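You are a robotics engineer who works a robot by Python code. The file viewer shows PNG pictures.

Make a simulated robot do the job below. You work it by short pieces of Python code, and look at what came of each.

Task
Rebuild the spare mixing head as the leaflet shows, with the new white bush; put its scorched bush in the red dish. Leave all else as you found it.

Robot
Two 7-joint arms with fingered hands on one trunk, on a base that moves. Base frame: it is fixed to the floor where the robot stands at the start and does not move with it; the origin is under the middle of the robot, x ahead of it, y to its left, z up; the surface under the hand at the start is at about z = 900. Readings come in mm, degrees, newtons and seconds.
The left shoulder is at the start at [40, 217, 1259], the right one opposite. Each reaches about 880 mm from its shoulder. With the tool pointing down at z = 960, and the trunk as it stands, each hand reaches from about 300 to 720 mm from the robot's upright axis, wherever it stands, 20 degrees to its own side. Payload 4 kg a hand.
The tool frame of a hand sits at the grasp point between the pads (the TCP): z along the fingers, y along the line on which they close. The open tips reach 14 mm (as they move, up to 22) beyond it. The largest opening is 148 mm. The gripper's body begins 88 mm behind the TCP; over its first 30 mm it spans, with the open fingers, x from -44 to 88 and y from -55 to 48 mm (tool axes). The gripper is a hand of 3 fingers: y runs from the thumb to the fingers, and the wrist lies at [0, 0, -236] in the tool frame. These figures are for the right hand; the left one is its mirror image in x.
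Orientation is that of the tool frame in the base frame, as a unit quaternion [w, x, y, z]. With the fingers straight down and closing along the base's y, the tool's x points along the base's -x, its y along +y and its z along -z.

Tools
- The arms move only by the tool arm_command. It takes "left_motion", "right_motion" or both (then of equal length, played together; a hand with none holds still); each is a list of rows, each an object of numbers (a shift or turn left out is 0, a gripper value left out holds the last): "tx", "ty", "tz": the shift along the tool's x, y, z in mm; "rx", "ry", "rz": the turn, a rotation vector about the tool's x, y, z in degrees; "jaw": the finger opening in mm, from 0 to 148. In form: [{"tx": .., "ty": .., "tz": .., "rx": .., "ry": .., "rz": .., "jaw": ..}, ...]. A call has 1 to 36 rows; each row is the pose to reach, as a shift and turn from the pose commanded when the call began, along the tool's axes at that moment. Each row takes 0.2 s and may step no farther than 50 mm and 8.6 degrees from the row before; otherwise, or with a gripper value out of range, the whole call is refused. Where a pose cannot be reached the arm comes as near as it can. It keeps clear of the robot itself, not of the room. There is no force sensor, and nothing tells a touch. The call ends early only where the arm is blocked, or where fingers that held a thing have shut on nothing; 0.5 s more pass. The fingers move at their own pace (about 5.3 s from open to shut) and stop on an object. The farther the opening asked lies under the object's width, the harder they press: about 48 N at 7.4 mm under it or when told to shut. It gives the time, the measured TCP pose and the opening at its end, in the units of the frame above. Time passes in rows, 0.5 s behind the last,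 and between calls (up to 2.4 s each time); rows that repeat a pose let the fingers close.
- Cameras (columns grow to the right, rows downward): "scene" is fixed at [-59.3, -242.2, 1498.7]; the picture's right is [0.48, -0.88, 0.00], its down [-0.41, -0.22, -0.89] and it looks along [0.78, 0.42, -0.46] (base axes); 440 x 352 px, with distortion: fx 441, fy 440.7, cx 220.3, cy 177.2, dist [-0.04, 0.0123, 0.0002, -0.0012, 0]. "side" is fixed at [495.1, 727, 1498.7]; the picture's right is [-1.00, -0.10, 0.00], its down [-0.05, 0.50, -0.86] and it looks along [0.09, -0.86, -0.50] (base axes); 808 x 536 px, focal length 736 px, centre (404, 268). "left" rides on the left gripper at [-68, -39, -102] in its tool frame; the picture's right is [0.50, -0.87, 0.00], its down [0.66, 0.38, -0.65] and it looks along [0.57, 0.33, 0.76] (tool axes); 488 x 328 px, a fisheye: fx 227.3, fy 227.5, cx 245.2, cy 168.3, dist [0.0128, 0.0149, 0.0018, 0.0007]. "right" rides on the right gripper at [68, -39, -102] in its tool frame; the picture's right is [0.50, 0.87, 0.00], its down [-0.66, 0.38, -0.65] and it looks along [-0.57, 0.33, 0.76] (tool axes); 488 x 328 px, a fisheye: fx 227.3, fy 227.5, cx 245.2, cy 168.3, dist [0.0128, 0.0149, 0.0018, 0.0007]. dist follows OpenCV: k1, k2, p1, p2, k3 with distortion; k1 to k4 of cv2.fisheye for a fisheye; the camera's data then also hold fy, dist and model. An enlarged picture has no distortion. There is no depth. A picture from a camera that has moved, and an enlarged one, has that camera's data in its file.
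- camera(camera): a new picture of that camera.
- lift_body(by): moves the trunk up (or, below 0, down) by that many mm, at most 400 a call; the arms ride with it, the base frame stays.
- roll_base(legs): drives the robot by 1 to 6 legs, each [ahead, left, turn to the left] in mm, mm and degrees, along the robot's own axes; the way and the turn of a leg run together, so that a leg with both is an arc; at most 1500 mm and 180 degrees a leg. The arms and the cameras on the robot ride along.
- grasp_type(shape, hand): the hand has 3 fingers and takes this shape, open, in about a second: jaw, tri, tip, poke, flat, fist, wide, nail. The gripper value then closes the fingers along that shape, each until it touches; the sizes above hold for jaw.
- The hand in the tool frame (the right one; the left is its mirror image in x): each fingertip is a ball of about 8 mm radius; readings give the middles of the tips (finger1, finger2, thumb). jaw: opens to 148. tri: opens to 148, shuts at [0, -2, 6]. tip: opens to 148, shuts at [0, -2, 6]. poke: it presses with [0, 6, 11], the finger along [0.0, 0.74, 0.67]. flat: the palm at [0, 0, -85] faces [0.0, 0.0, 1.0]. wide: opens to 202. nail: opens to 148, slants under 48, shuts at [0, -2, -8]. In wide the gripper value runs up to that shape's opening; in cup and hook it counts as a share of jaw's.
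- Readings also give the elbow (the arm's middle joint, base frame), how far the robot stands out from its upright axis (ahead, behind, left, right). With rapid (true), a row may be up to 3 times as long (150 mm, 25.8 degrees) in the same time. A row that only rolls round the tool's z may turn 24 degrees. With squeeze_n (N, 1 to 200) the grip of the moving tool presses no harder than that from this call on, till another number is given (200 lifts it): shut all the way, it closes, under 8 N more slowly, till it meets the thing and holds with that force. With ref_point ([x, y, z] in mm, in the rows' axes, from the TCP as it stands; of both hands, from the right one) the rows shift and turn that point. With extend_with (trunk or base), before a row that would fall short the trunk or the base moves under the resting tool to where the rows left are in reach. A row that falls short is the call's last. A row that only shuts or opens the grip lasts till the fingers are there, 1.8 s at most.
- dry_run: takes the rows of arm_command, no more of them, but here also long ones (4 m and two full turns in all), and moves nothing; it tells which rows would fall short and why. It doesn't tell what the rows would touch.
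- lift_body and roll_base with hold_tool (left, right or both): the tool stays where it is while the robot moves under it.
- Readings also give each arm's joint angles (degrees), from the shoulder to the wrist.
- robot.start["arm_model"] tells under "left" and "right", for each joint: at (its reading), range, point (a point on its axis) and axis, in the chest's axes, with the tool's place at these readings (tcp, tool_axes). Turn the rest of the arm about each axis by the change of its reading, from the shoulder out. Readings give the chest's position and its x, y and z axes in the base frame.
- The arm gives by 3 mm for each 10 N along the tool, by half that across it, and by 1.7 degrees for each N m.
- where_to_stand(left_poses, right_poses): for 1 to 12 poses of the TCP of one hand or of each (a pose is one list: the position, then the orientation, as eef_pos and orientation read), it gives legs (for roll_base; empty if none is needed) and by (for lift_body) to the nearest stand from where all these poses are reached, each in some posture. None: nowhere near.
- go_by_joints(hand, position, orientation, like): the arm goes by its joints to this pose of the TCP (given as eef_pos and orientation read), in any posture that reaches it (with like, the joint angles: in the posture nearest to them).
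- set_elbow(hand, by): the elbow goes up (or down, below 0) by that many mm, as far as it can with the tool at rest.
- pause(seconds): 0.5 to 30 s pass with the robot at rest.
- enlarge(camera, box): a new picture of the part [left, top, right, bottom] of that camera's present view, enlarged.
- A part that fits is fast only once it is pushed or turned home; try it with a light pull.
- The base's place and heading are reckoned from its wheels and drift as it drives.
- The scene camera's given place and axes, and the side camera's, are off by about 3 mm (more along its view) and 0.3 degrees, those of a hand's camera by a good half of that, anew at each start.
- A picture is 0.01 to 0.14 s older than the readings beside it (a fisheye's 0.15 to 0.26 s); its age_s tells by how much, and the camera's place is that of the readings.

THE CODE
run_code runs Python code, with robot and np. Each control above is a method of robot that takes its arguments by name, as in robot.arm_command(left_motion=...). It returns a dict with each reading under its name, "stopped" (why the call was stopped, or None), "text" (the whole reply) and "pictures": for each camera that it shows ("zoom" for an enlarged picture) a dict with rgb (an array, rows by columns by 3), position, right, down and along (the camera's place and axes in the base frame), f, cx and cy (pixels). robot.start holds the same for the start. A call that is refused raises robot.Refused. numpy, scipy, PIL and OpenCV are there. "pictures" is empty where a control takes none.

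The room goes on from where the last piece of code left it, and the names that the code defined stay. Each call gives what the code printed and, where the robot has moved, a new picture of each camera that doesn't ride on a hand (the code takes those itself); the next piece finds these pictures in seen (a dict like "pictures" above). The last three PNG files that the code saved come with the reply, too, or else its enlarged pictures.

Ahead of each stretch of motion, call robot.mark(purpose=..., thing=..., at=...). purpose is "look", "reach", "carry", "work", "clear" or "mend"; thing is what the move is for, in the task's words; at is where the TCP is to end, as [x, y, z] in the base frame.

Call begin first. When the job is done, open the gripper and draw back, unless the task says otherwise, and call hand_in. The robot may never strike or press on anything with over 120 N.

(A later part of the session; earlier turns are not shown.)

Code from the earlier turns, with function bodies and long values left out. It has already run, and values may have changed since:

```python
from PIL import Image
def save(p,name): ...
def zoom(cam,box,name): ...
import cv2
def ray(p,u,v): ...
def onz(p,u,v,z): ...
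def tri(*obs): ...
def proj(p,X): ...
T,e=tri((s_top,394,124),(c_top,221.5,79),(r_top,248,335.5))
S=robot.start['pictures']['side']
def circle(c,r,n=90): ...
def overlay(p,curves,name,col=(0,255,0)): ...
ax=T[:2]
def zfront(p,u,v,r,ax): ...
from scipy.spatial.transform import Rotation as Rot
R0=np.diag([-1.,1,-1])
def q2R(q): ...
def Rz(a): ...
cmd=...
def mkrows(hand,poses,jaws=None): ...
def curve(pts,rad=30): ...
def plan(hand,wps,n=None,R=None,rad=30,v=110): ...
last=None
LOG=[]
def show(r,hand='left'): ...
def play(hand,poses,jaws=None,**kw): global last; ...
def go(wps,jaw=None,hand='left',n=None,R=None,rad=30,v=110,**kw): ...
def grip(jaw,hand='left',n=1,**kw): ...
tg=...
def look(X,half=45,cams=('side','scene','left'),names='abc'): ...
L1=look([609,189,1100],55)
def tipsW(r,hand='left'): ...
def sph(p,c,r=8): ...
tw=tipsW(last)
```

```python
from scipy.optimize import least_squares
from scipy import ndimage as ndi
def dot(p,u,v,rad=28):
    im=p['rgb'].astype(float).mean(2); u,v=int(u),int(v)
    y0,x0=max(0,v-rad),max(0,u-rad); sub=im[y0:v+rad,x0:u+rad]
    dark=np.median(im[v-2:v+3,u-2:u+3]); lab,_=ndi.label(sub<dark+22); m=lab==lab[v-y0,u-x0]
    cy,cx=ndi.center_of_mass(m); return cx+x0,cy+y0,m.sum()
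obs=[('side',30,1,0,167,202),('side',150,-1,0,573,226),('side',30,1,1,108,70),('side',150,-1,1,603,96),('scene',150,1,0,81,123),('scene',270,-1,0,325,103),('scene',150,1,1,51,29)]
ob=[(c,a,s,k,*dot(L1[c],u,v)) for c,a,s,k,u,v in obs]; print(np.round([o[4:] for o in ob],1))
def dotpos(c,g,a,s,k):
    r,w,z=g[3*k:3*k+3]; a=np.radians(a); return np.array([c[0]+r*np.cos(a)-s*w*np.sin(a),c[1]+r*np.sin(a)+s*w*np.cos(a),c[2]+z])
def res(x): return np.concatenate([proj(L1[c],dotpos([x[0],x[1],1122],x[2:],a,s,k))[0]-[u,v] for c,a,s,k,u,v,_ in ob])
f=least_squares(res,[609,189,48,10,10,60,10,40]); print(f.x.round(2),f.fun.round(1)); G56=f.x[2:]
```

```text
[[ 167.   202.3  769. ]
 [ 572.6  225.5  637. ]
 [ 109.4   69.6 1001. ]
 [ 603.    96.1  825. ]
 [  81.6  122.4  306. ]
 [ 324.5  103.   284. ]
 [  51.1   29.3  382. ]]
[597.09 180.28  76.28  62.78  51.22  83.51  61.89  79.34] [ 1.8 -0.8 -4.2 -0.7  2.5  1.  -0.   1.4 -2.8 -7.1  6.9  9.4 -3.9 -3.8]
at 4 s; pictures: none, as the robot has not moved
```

```python
r=go([[609.5,188.5,1072]],jaw=37,n=5)
L2=look([609,189,1068],38)
```

```text
t 5.9 stopped None | cmd [ 609.5  188.5 1072. ] meas [ 607.   186.8 1072.7] d [-2.5 -1.7  0.7] rot err [-0.11  0.23  0.  ] w 36.6
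   tips [[-22.7, 13.1, 5.6], [22.5, 13.3, 6.2], [-0.6, -27.0, 6.1]] q [100.2, 26.4, -99.4, 69.7, -114.1, 107.5, -81.9] elbow [375.2, 353.5, 1314.5] chest [5.5, -0.8, 1256.8]
at 6 s; pictures: scene, side, a.png, b.png, c.png
```

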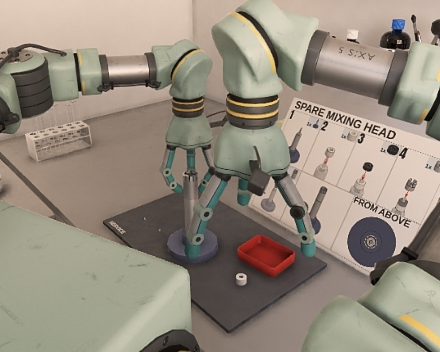

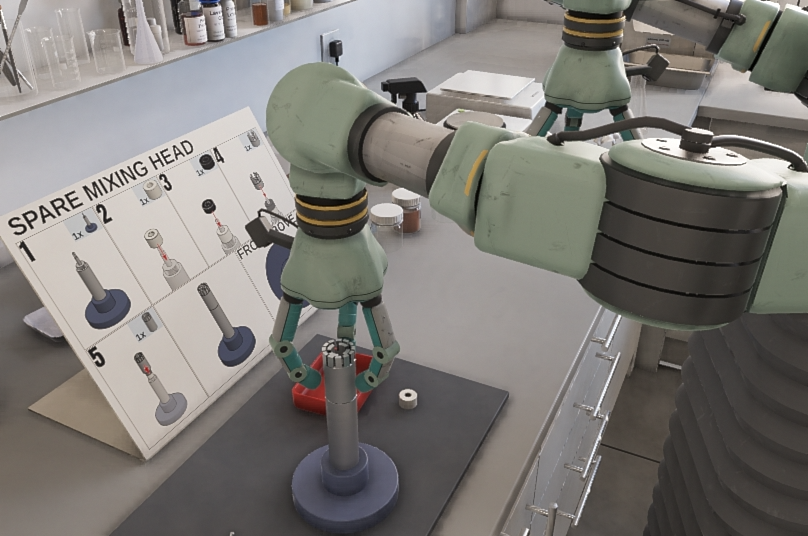

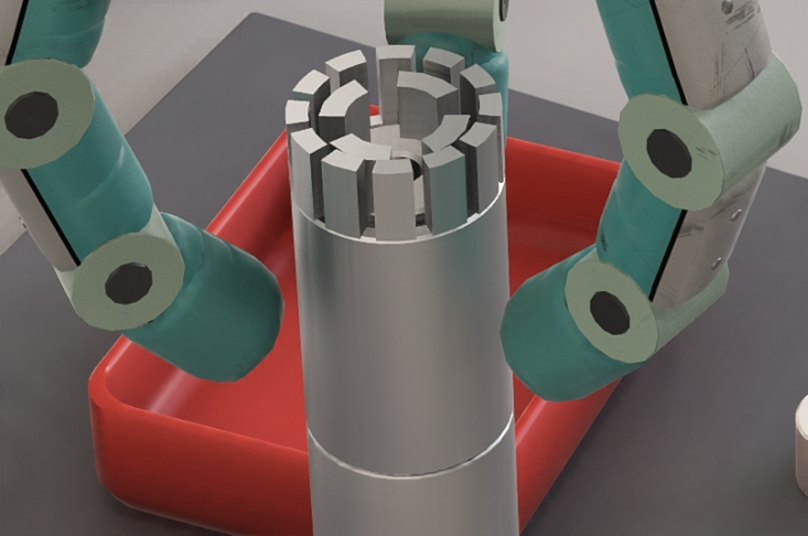

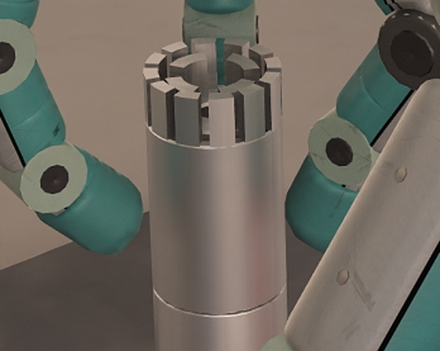

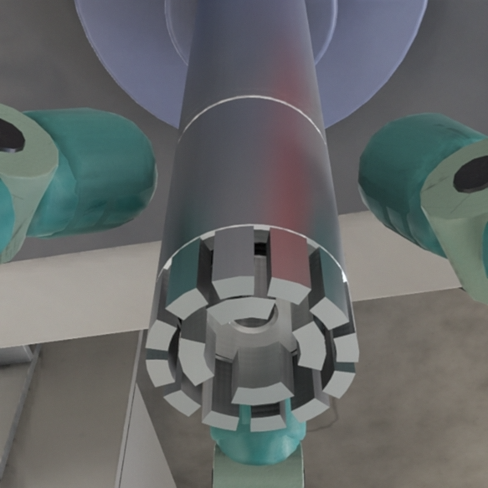

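```python
def lat(p,u,v,X):
    # signed horizontal distance of the pixel's ray from the vertical line through X, and the unit normal
    o,d=ray(p,u,v); n=np.array([d[1],-d[0]]); n/=np.linalg.norm(n); return (o[:2]-np.array(X)[:2])@n, n
def centre(L,data,X,Rt):
    # data: cam, finger azimuth, tip edge px, part edge px  (pairs per camera)
    rows=[];rhs=[]
    for cam,(a1,t1,c1),(a2,t2,c2) in data:
        p=L[cam]; l1,_=lat(p,*c1,X); l2,_=lat(p,*c2,X); mid=(l1+l2)/2; print(cam,'axis lat',round(mid,2),'dia',round(abs(l1-l2),2))
        for a,t in ((a1,t1),(a2,t2)):
            l,n=lat(p,*t,X); l-=mid; e=np.array([np.cos(np.radians(a)),np.sin(np.radians(a))]); s=np.sign(e@n)
            rows.append([n[0],n[1],-s]); rhs.append(l-Rt*(e@n))
    x,*_=np.linalg.lstsq(np.array(rows),np.array(rhs),rcond=None); print('hand - part',x.round(2),'res',(np.array(rows)@x-rhs).round(2)); return x
centre(L2,[('side',(30,(284,300),(298,300)),(150,(501,330),(508,270))),('scene',(150,(143,205),(149.5,205)),(270,(285.5,208),(284,208))),('left',(30,(157.5,175),(172,175)),(270,(358,175),(332,175)))],ax,26.4)
```

```text
side axis lat -0.43 dia 29.81
scene axis lat -0.26 dia 29.8
left axis lat -1.03 dia 30.28
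hand - part [-0.77 -0.7   7.12] res [-0.44  0.26 -0.12  0.29 -0.58  0.53]
at 6 s; pictures: none, as the robot has not moved
```

```python
foot0=zoom('side',[285,435,410,536],'f.png')
r=play('left',[(np.array([610.1,189.0,1072]),R0)]*4,[20]*4,squeeze_n=30)
L3=look([609,189,1068],38)
```

```text
t 7.3 stopped None | cmd [ 610.1  189.  1072. ] meas [ 608.9  187.3 1071.5] d [-1.2 -1.7 -0.5] rot err [-0.11  0.23  0.  ] w 25.7
   tips [[-17.3, 10.1, 5.3], [17.7, 9.2, 4.4], [-0.2, -18.8, 4.6]] q [100.0, 26.3, -99.4, 69.3, -114.1, 107.3, -82.1] elbow [376.3, 352.0, 1313.9] chest [5.6, -0.9, 1256.8]
at 7 s; pictures: scene, side, a.png, b.png, c.png
```

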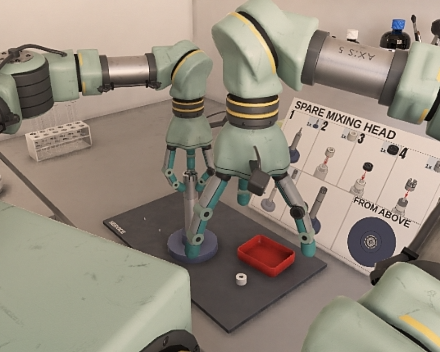

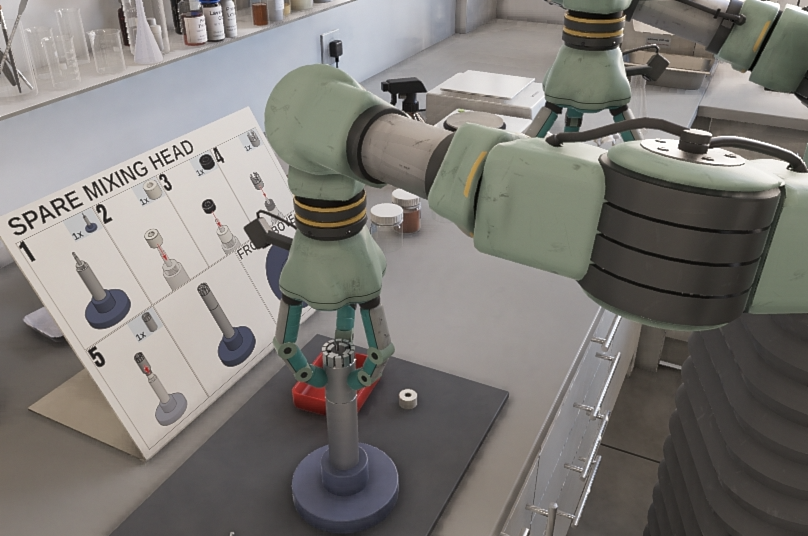

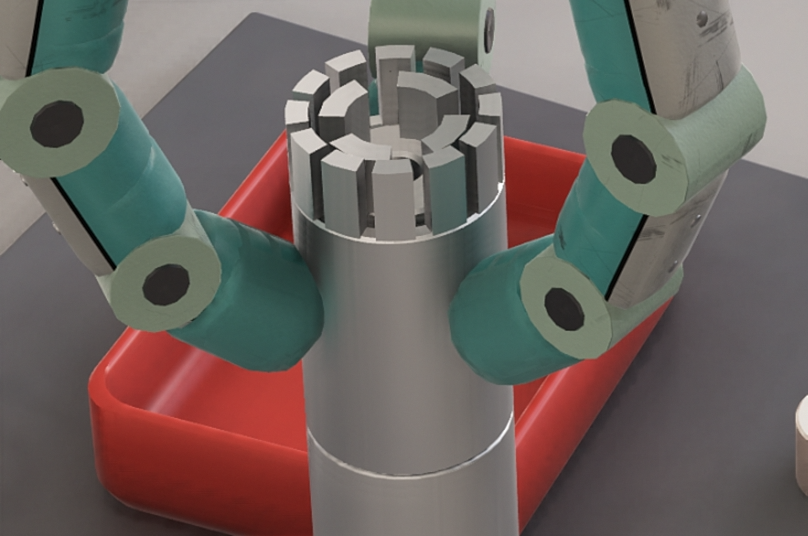

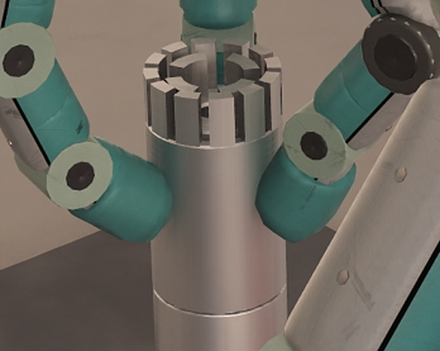

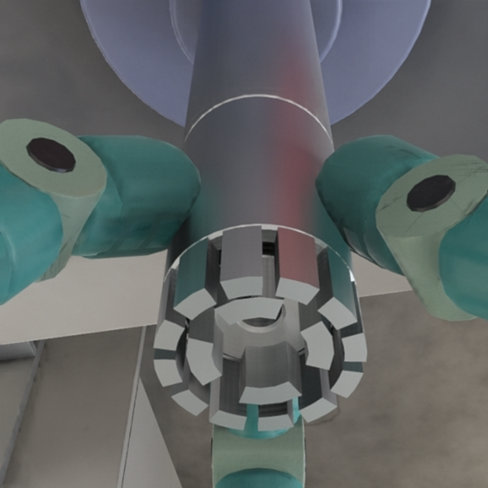

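```python
robot.mark(purpose='work',thing='slotted outer sleeve of the mixing head',at=[610,189,1140])
r=go([[610.1,189.0,1078]],n=4)
L4=look([609,189,1068],38,cams=('side','left'))
foot1=zoom('side',[285,435,410,536],'c.png')
def shift(a,b,box=None):
    A=a['rgb'].astype(np.float32).mean(2); Bq=b['rgb'].astype(np.float32).mean(2)
    if box is None: box=[20,20,A.shape[1]-20,A.shape[0]-20]
    x0,y0,x1,y1=box; m=cv2.matchTemplate(Bq,A[y0:y1,x0:x1],cv2.TM_CCOEFF_NORMED); _,mx,_,(x,y)=cv2.minMaxLoc(m)
    def sub(l,c,r): return 0.5*(l-r)/(l-2*c+r)
    dx=sub(*m[y,x-1:x+2]) if 0<x<m.shape[1]-1 else 0; dy=sub(*m[y-1:y+2,x]) if 0<y<m.shape[0]-1 else 0
    return round(float(x+dx-x0),2),round(float(y+dy-y0),2),round(mx,3)
print('foot shift px',shift(foot0,foot1,[150,100,650,515]))
```

```text
t 8.4 stopped None | cmd [ 610.1  189.  1078. ] meas [ 608.   188.6 1072.1] d [-2.1 -0.4 -5.9] rot err [ 0.    0.46 -0.11] w 25.7
   tips [[-17.3, 10.1, 5.3], [17.7, 9.2, 4.4], [-0.2, -18.8, 4.6]] q [100.3, 26.4, -99.6, 69.4, -113.9, 107.6, -82.2] elbow [376.4, 350.5, 1316.3] chest [7.8, 1.5, 1259.1]
foot shift px (-0.13, -0.01, 0.999)
at 8 s; pictures: scene, side, a.png, b.png, c.png
```

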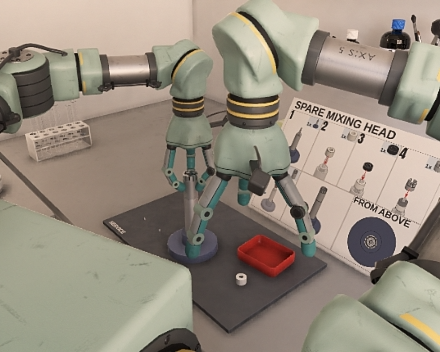

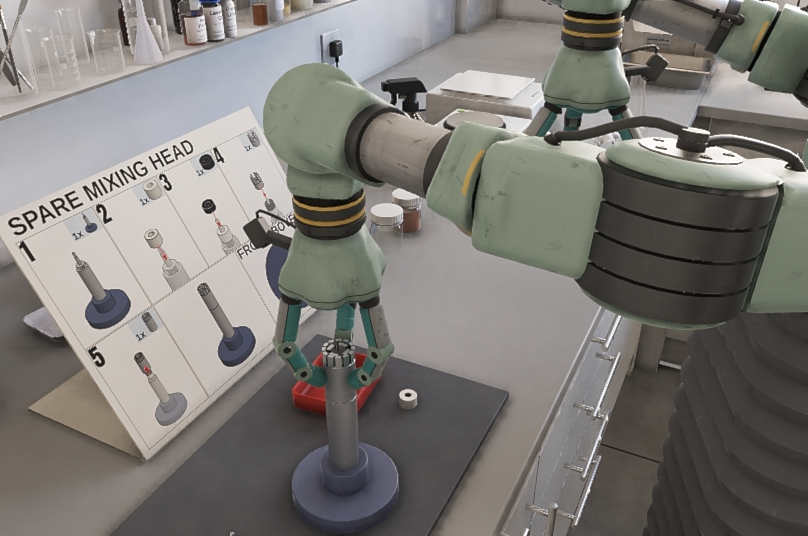

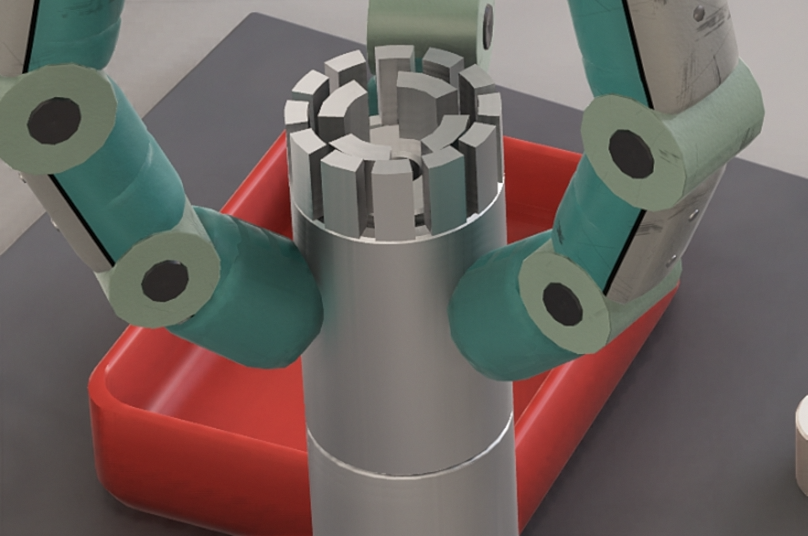

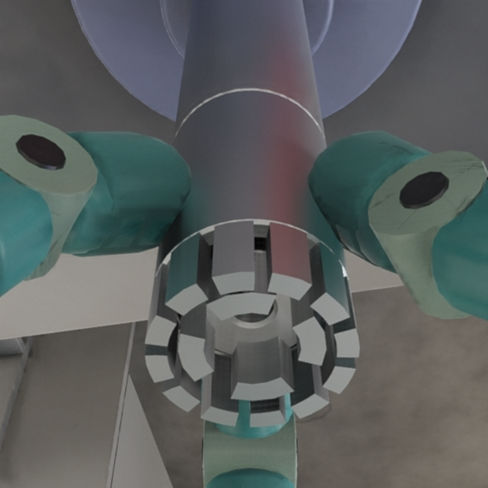

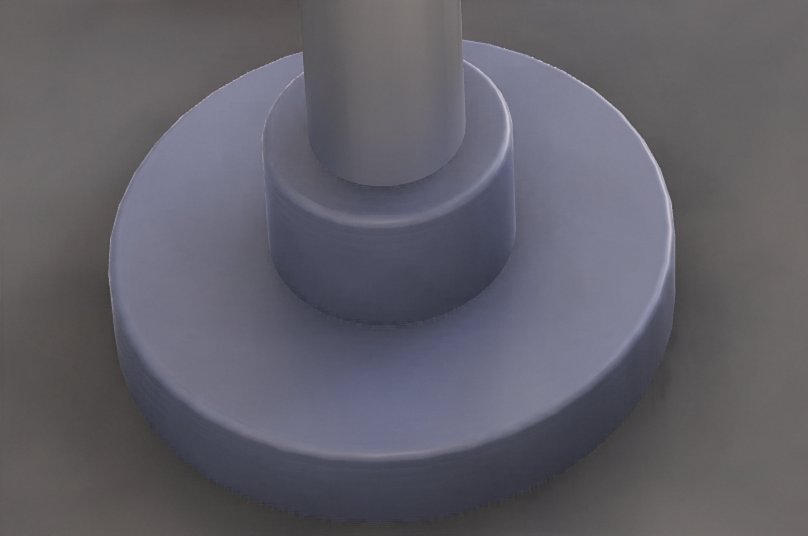

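```python
r=go([[610.1,189.0,1074]],n=4,R=Rz(25)@R0)
L5=look([609,189,1068],38,cams=('side','left'))
foot1=zoom('side',[285,435,410,536],'c.png')
print('foot shift px',shift(foot0,foot1,[150,100,650,515]))
```

```text
t 9.7 stopped None | cmd [ 610.1  189.  1074. ] meas [ 608.   186.1 1072.9] d [-2.1 -2.9 -1.1] rot err [-0.2  -0.16 -0.4 ] w 25.4
   tips [[-18.9, 3.9, 5.0], [11.7, 15.5, 4.0], [-0.2, -18.8, 4.6]] q [98.2, 26.9, -95.3, 69.9, -118.4, 110.3, -58.1] elbow [377.9, 354.4, 1306.7] chest [6.7, -0.0, 1257.2]
foot shift px (-2.27, -0.57, 0.997)
at 10 s; pictures: scene, side, a.png, b.png, c.png
```

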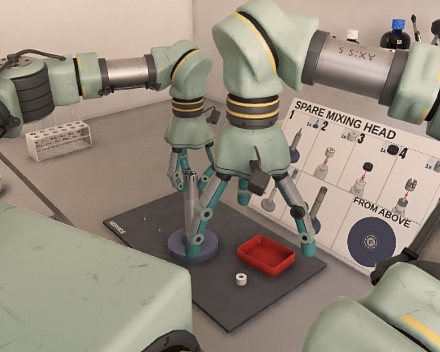

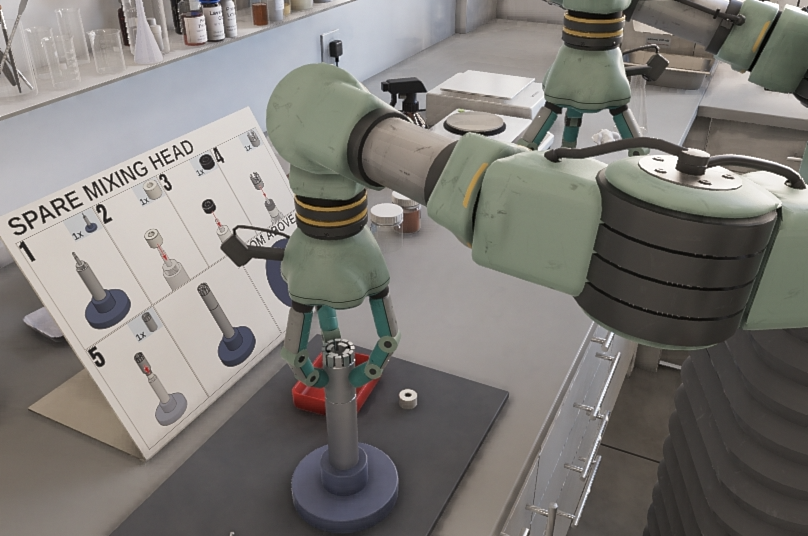

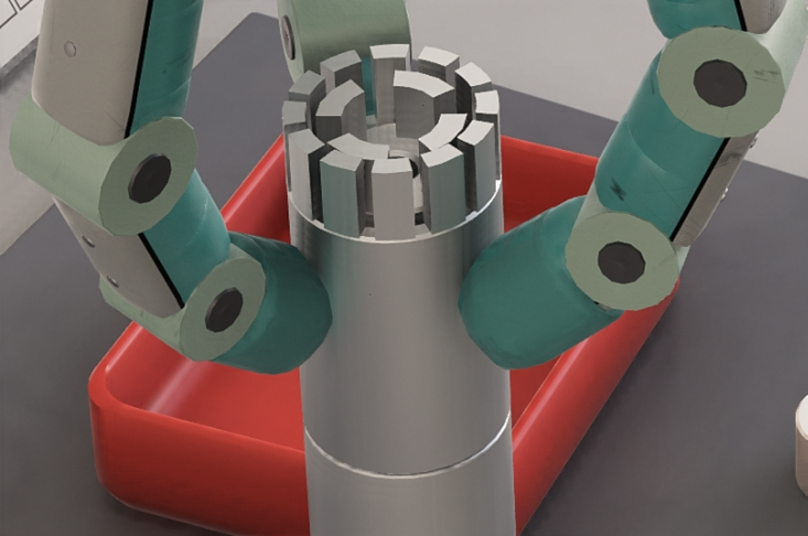

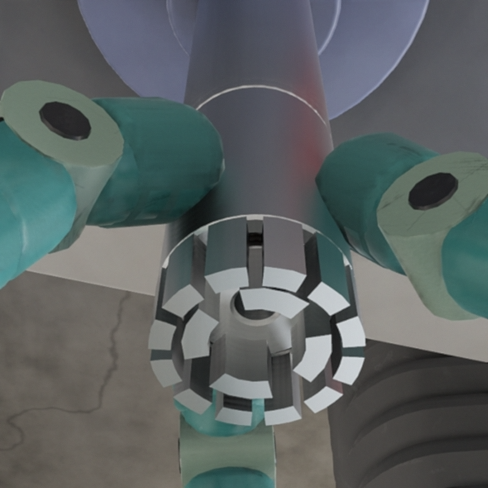

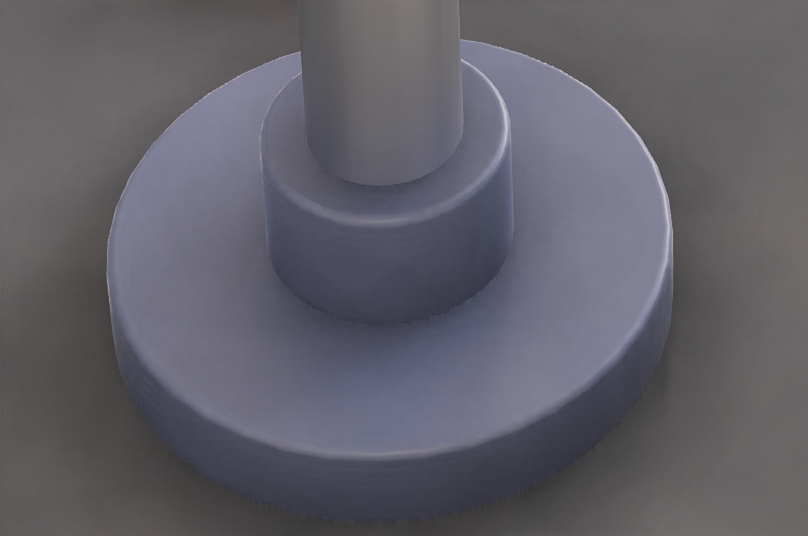

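```python
a=onz(S,145,460,903); b=onz(S,344,286,903); c=np.array([810.06,-243.2,1179.8])
ex=(b-a)/np.linalg.norm(b-a); ey=(c-b)-ex*((c-b)@ex); Hh=np.linalg.norm(ey); ey/=Hh; nn=np.cross(ex,ey); print(np.linalg.norm(b-a),Hh,nn)
def onleaf(p,u,v):
    o,d=ray(p,u,v); X=o+d*((a-o)@nn)/(d@nn); return (X-a)@ex,(X-a)@ey
def rect(p,u,v,half,name,N=800):
    s0,t0=onleaf(p,u,v); g=np.linspace(-half,half,N); ss,tt=np.meshgrid(s0+g,t0-g)
    X=a+ss.reshape(-1,1)*ex+tt.reshape(-1,1)*ey; uv=proj(p,X).astype(np.float32).reshape(N,N,2)
    save(cv2.remap(p['rgb'],uv[...,0],uv[...,1],cv2.INTER_CUBIC),name)
def zavg(cam,box,n=4):
    ps=[robot.enlarge(camera=cam,box=box)['pictures']['zoom'] for _ in range(n)]; p=dict(ps[0]); p['rgb']=np.mean([q['rgb'] for q in ps],0).astype(np.uint8); return p
p=zavg('side',[140,235,200,285]); rect(p,404,268,28,'a.png')
p=zavg('side',[55,245,105,280]); rect(p,404,268,18,'b.png')
p=zavg('side',[115,345,185,395]); rect(p,404,268,36,'c.png')
```

```text
418.1295043789001 302.5262898172172 [-0.84754645  0.34470295  0.40354045]
at 10 s; pictures: a.png, b.png, c.png
```

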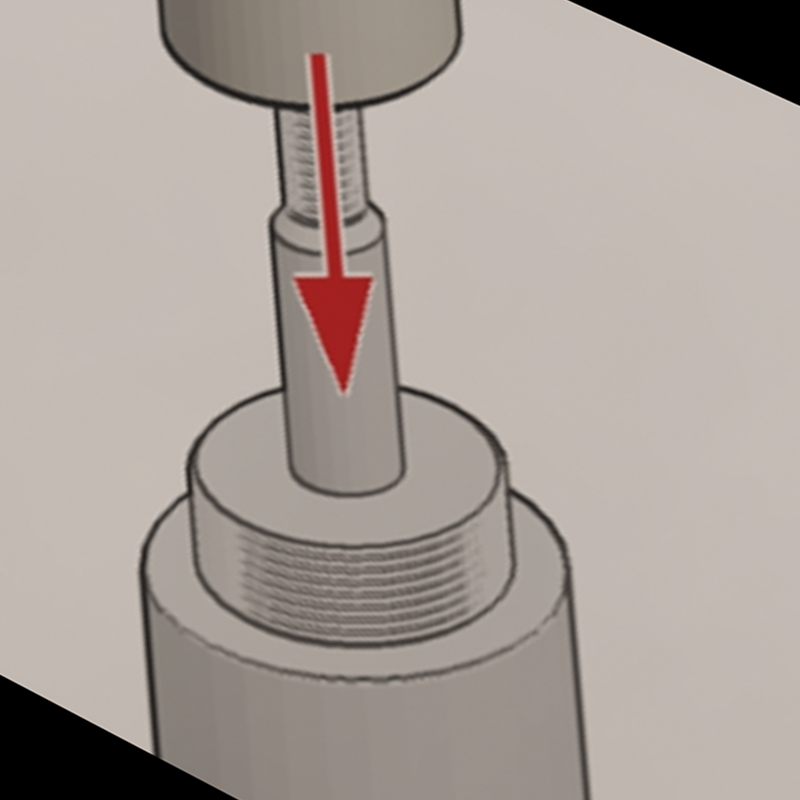

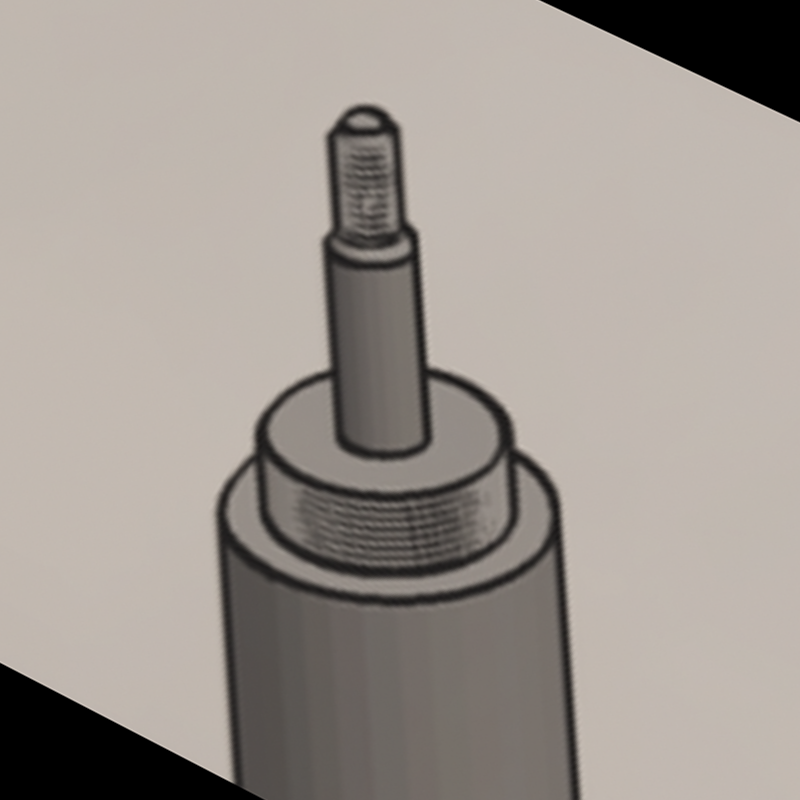

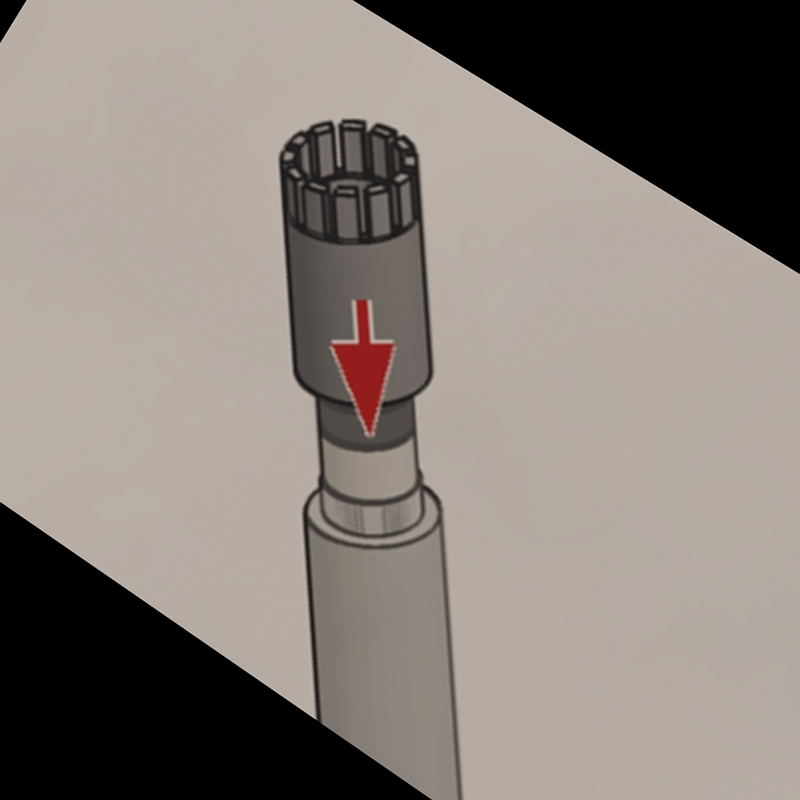

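```python
im=np.array(Image.open('a.png').convert('L')).astype(float)
def trace(u0,v0,us):
    out=[];v=v0;dv=0
    for u in us:
        vs=np.arange(v+dv-3.5,v+dv+3.6,0.25); val=np.mean([ndi.map_coordinates(im,[vs+k*dv/(us[1]-us[0]),np.full_like(vs,u+k)],order=1) for k in range(-4,5)],0)
        vn=vs[val.argmin()]; dv=0.6*dv+0.4*(vn-v) if out else 0; v=vn; out.append(v)
    return np.array(out)
prof=im[535:655,352:364].mean(1); from scipy.signal import find_peaks
pk=find_peaks(-prof,prominence=6)[0]+535; print(pk)
for v0 in pk:
    uc=353+(v0-546)*0.075
    l=trace(uc,v0,uc-np.arange(0,91,5)); rr=trace(uc,v0,uc+np.arange(0,91,5))
    print(v0,'left-right',(l-rr)[[6,10,14,18]].round(1),'mean',(l-rr)[8:].mean().round(2))
```

```text
[547 560 572 585 597 609 622 634 645]
547 left-right [0.1 0.1 0.7 1. ] mean 0.38
560 left-right [1.  0.9 1.8 3.4] mean 1.7
572 left-right [0.5 1.  2.  2.7] mean 1.59
585 left-right [0.2 1.  1.9 3. ] mean 1.56
597 left-right [0.2 0.8 1.7 3.1] mean 1.51
609 left-right [0.2 1.1 1.3 2.6] mean 1.45
622 left-right [0.4 1.  1.5 2.8] mean 1.42
634 left-right [0.8 1.1 1.2 3. ] mean 1.37
645 left-right [ 0.1 -0.1  0.   0.5] mean 0.07
at 10 s; pictures: none, as the robot has not moved
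```

```python
def yawof(hand='left'):
    return YAW[hand]
YAW={'left':25.0}
def ramp(D,vmax=23.0,a=(0.35,0.75)):
    # fractions for a turn of D degrees with eased ends
    for n in range(2,60):
        w=np.ones(n)
        for i,k in enumerate(a):
            if i<n: w[i]=min(w[i],k); w[-1-i]=min(w[-1-i],k)
        if abs(D)*w.max()/w.sum()<=vmax: return np.cumsum(w)/w.sum()
class Seq:
    def __init__(s): s.p=cmd['left'][0].copy(); s.y=YAW['left']; s.P=[]; s.J=[]
    def add(s,j): s.P.append((s.p.copy(),Rz(s.y)@R0)); s.J.append(j)
    def hold(s,j,n=1):
        for _ in range(n): s.add(j)
        return s
    def move(s,p,n=1,j=None):
        p0=s.p.copy()
        for k in range(1,n+1): s.p=p0+(np.array(p,float)-p0)*(1-np.cos(np.pi*k/n))/2; s.add(j)
        return s
    def turn(s,y,p=None,j=None,vmax=23.0):
        p0=s.p.copy(); y0=s.y; p=p0 if p is None else np.array(p,float)
        for k in ramp(y-y0,vmax): s.y=y0+(y-y0)*k; s.p=p0+(p-p0)*k; s.add(j)
        return s
    def run(s,**kw):
        r=play('left',s.P,s.J,**kw); YAW['left']=s.y; return r
    def dry(s): return robot.dry_run(left_motion=mkrows('left',s.P,s.J))['text']
s=Seq().turn(-80).turn(245); print(s.dry())
robot.mark(purpose='reach',thing='slotted outer sleeve of the mixing head',at=[610,189,1072])
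r=Seq().hold(39).turn(-80,p=[610.4,189.0,1072]).run()
L6=look([609,189,1068],38)
```

```text
left hand would fall short: row 21, 22, 23 (row 21: joint 7 at its end (1 is at the shoulder); short by 0.0 mm and 48.0 degrees; another posture of the arm reaches the last pose; with extend_with the robot looks for a place from which the rows are in reach)
left fingertips at the last pose, as now bent (base frame): [[604.0, 169.0, 1071.0], [627.0, 193.0, 1072.0], [591.0, 196.0, 1071.0]]
t 12.4 stopped None | cmd [ 610.4  189.  1072. ] meas [ 608.2  188.3 1073. ] d [-2.2 -0.7  1. ] rot err [-0.01  0.16 -0.02] w 39.1
   tips [[-23.5, 13.0, 5.5], [24.0, 13.7, 5.7], [0.1, -27.5, 6.6]] q [103.4, 25.4, -106.2, 68.7, -106.9, 102.5, -161.0] elbow [375.1, 349.3, 1330.3] chest [5.8, 0.6, 1257.6]
at 12 s; pictures: scene, side, a.png, b.png, c.png
```

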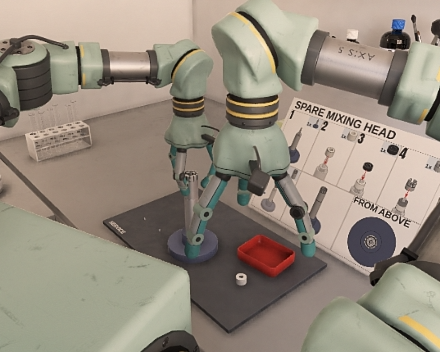

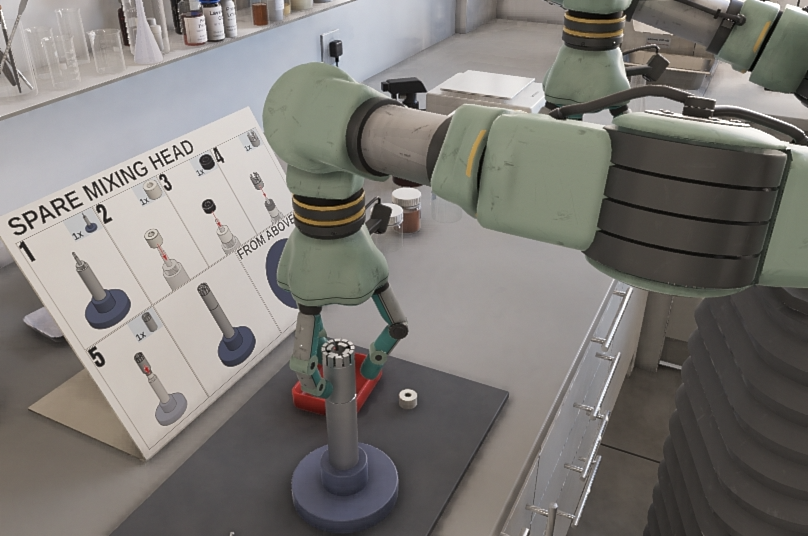

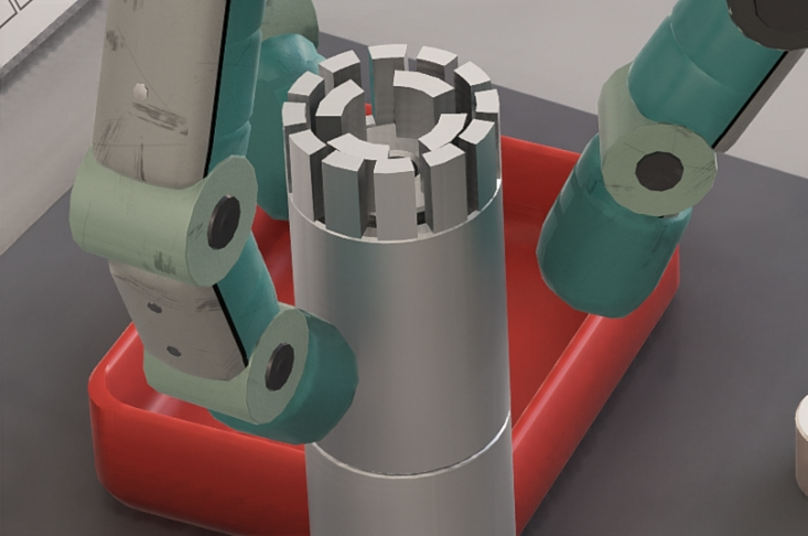

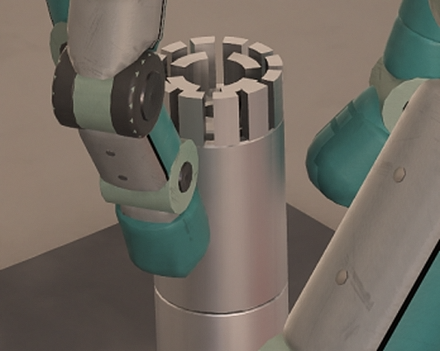

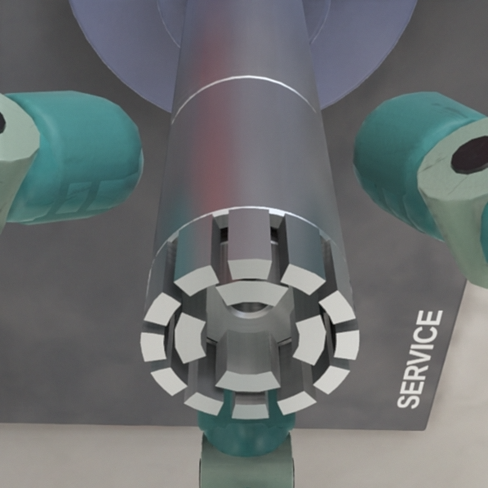

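```python
CAMT=dict(position=np.array([-68,-39.,-102]))
al=np.array([0.567,0.3265,0.757]); al/=np.linalg.norm(al); ri=np.array([0.5,-0.866,0]); ri-=al*(ri@al); ri/=np.linalg.norm(ri); CAMT.update(along=al,right=ri,down=np.cross(al,ri))
def intool(p):
    q=dict(p); q.update(CAMT); return q
def ringfit(p,ul,ur,vt,vb,r):
    def res(c):
        uv=proj(p,circle(c,r,361)); return [uv[:,0].min()-ul,uv[:,0].max()-ur,uv[:,1].min()-vt,uv[:,1].max()-vb]
    o,d=ray(p,(ul+ur)/2,(vt+vb)/2); f=least_squares(res,o+d*2*r*p['f']/(ur-ul)); return f.x.round(2),f.fun.round(1)
def ringz(p,ul,ur,vt,vb,z):
    def res(c):
        uv=proj(p,circle([c[0],c[1],z],c[2],361)); return [uv[:,0].min()-ul,uv[:,0].max()-ur,uv[:,1].min()-vt,uv[:,1].max()-vb]
    X=onz(p,(ul+ur)/2,(vt+vb)/2,z); f=least_squares(res,[X[0],X[1],10]); return f.x.round(2),f.fun.round(1)
for L,e in ((L2,(145.5,359.5,278,431)),(L3,(153,367,277,430)),(L6,(140,359,259,419))):
    print(ringfit(intool(L['left']),*e,15),ringz(intool(L['left']),*e,-22.5))
print(tri((L2['side'],394,110),(L2['scene'],212.5,68)),tri((L6['side'],390.5,109),(L6['scene'],214.5,67)))
```

```text
(array([ -2.49,  -0.62, -21.91]), array([ 0.7, -0.7, -0.9,  1.1])) (array([-2.97, -0.9 , 14.89]), array([ 0.7, -0.7, -0.9,  1.1]))
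(array([ -2.18,  -1.4 , -23.14]), array([ 0.5, -0.5, -0.6,  0.8])) (array([-1.64, -1.09, 15.12]), array([ 0.5, -0.5, -0.6,  0.8]))
(array([ -2.52,  -2.05, -22.35]), array([ 0., -0., -0.,  0.])) (array([-2.64, -2.12, 14.97]), array([ 0., -0., -0.,  0.]))
(array([ 609.03875467,  188.8348152 , 1095.43008083]), [np.float64(0.29), np.float64(0.29)]) (array([ 609.57158144,  188.66699006, 1095.45968605]), [np.float64(0.27), np.float64(0.27)])
at 12 s; pictures: none, as the robot has not moved
```

```python
robot.mark(purpose='work',thing='slotted outer sleeve of the mixing head (unscrew)',at=[610,189,1072])
s=Seq(); s.p=np.array([610.0,188.7,1072]); r=s.hold(12,4).move([610.0,188.7,1070],1).turn(-55,vmax=10).run(squeeze_n=200)
L7=look([609,189,1068],38,cams=('side','left'))
foot1=zoom('side',[285,435,410,536],'c.png')
print('foot shift px',shift(foot0,foot1,[150,100,650,515]))
```

```text
t 15.2 stopped None | cmd [ 610.   188.7 1070. ] meas [ 606.7  189.6 1069.7] d [-3.3  0.9 -0.3] rot err [-0.2   0.36 -0.54] w 28.6
   tips [[-22.0, 3.1, 3.9], [10.3, 14.7, 3.3], [-0.6, -18.3, 3.9]] q [101.2, 26.2, -102.3, 69.2, -111.0, 105.1, -137.0] elbow [375.0, 354.4, 1320.2] chest [5.3, 1.5, 1258.5]
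foot shift px (-2.39, -0.95, 0.997)
at 15 s; pictures: scene, side, a.png, b.png, c.png
```

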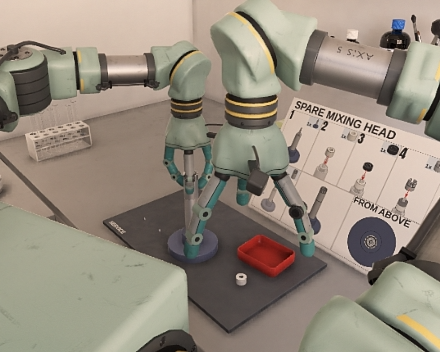

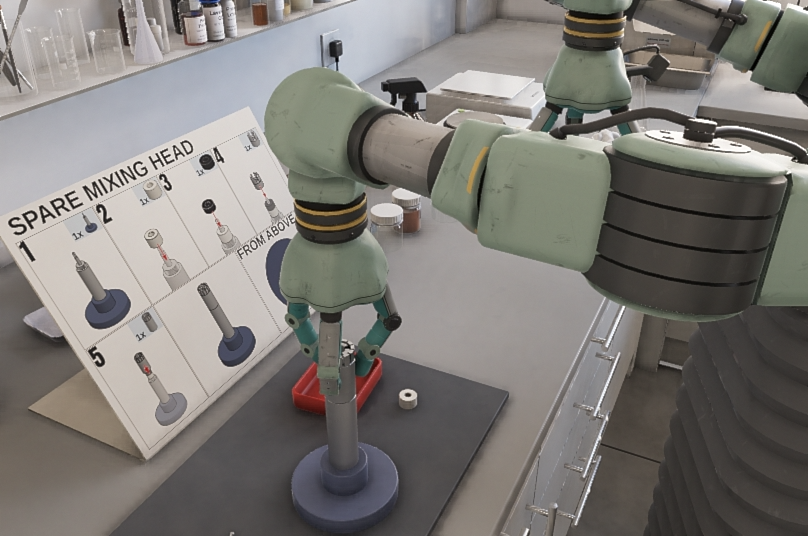

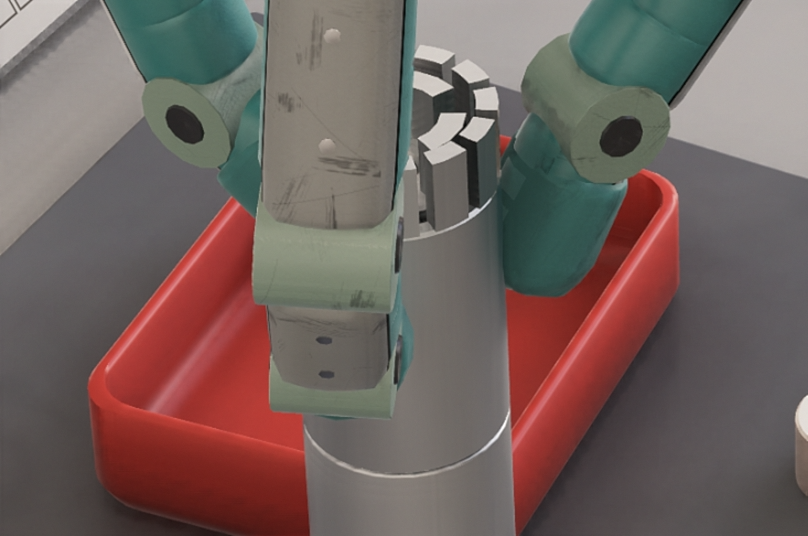

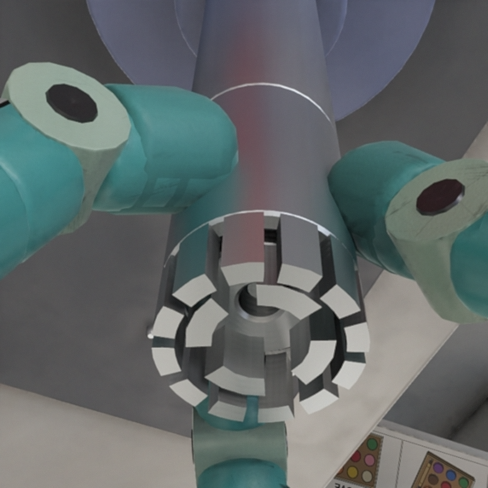

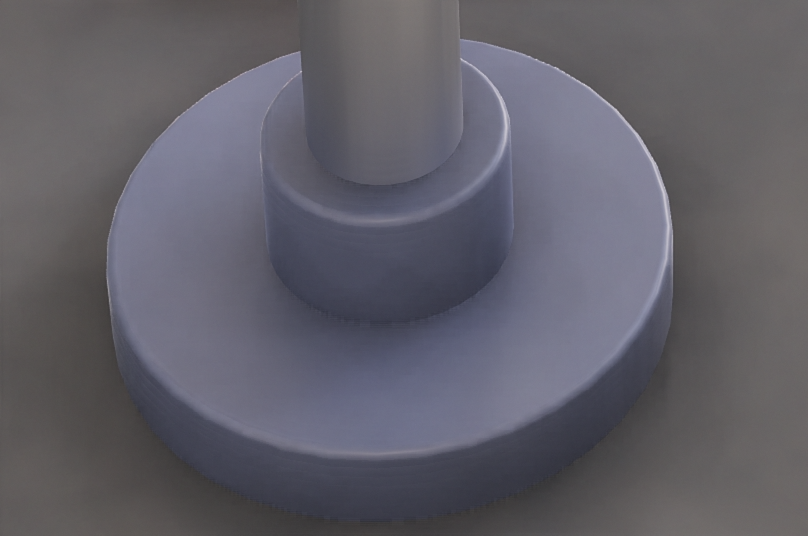

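```python
r=Seq().turn(-33,vmax=10).run()
L8=look([609,189,1068],38,cams=('side','left'))
foot1=zoom('side',[285,435,410,536],'c.png')
print('foot shift px',shift(foot0,foot1,[150,100,650,515]))
```

```text
t 16.9 stopped stopped in row 4 (left hand): the held thing left the tool; the commanded pose is now the measured one | cmd [ 610.   188.7 1070. ] meas [ 611.2  181.  1077.4] d [ 1.2 -7.7  7.4] rot err [0.93 0.32 0.48] w 12.5
   tips [[-12.0, 6.7, 5.5], [14.6, 11.7, 7.4], [-0.5, -12.9, 5.4]] q [101.4, 24.7, -101.4, 68.1, -112.8, 107.3, -114.5] elbow [378.0, 341.6, 1318.8] chest [7.0, -1.4, 1257.6]
t: 16.9
left_eef_pos: [611.2, 181.0, 1077.4]
left_orientation: [-0.005, 0.28, 0.96, 0.007]
left_grip_width: 12.5
left_shape: jaw
left_fingertips: [[-12.0, 6.7, 5.5], [14.6, 11.7, 7.4], [-0.5, -12.9, 5.4]]
left_joint angles: [101.4, 24.7, -101.4, 68.1, -112.8, 107.3, -114.5]
left_elbow: [378.0, 341.6, 1318.8]
right_eef_pos: [381.6, -45.8, 1172.1]
right_orientation: [-0.002, 0.001, 1.0, 0.0]
right_grip_width: 147.8
right_shape: jaw
right_fingertips: [[70.8, 40.8, 5.7], [-71.0, 41.5, 6.2], [-0.1, -82.2, 6.2]]
right_joint angles: [105.2, 21.1, -78.6, 114.6, -112.4, 122.8, 144.1]
right_elbow: [375.2, -318.0, 1355.8]
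left joints allow a turn about the tool's z of: [60.0, -310.0]
trunk travel left (down, up): [-429.0, 77.0]
robot x, y, heading: [-1.4, -0.8, -0.1]
stands out: [670.0, 276.0, 417.0, 383.0]
chest position: [7.0, -1.4, 1257.6]
chest axes: [[1.0, 0.0002, -0.0057], [-0.0002, 1.0, 0.0005], [0.0057, -0.0005, 1.0]]
stopped in row 4 (left hand): the held thing left the tool; the commanded pose is now the measured one
foot shift px (55.01, 21.0, 0.867)
at 17 s; pictures: scene, side, a.png, b.png, c.png
```

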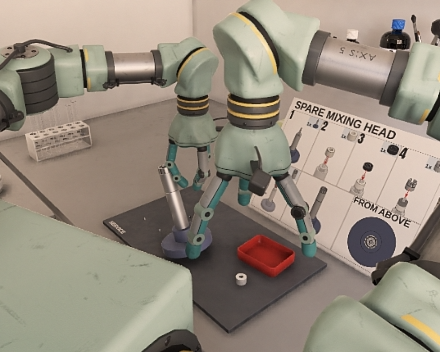

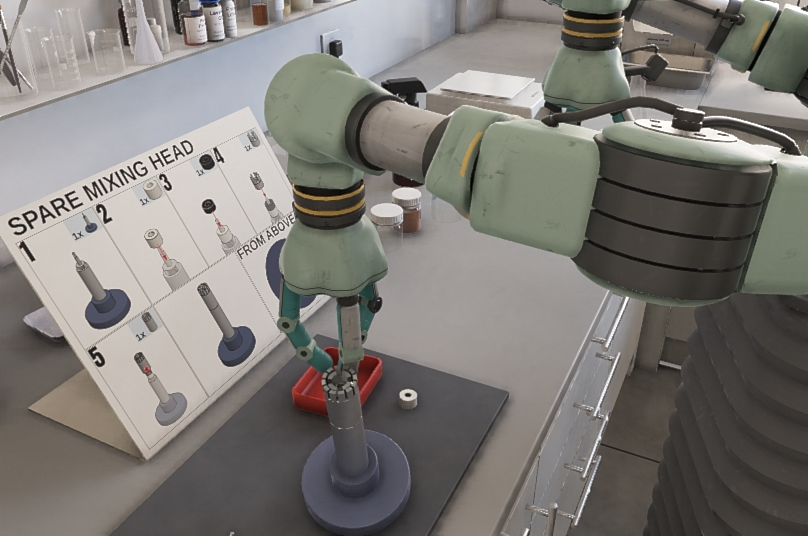

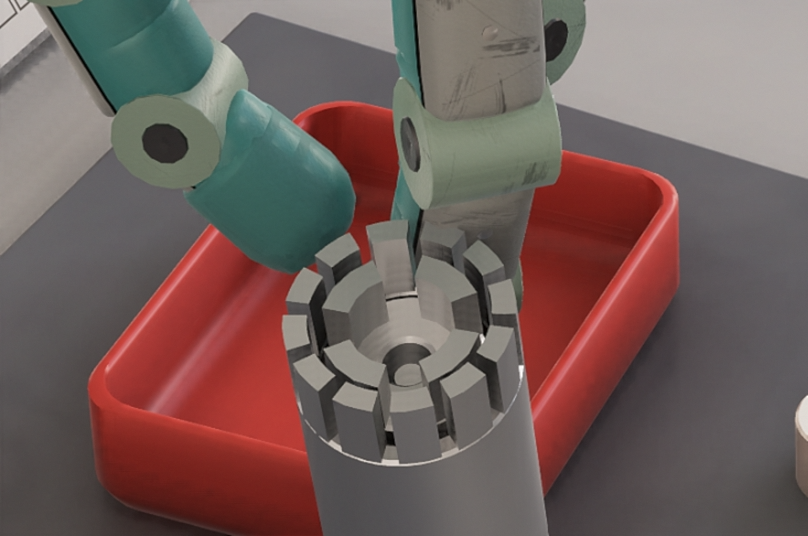

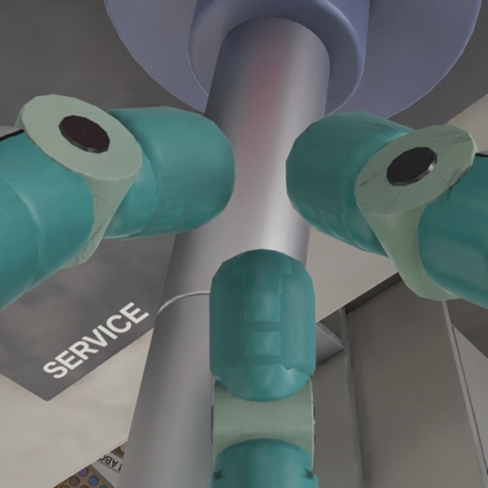

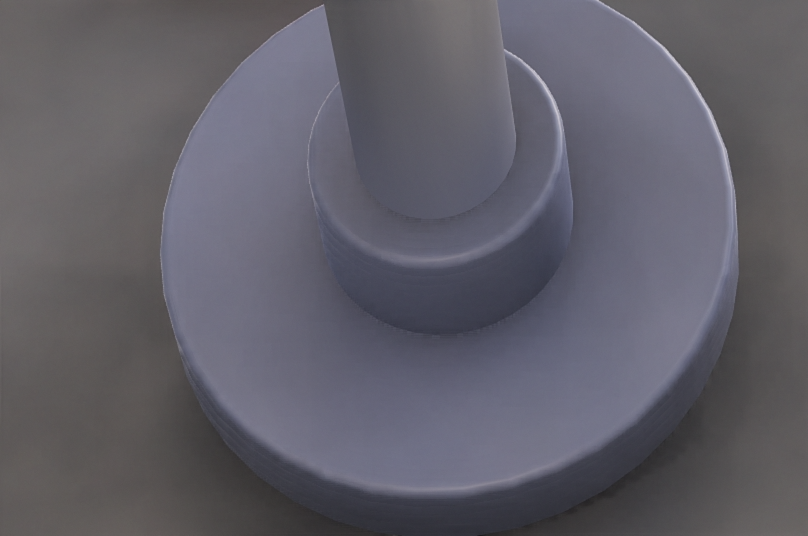

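```python
M1=look([605,215,1020],130)
r=robot.camera(camera='side'); print(r['text'])
```

```text
taken
at 17 s; pictures: a.png, b.png, c.png
```

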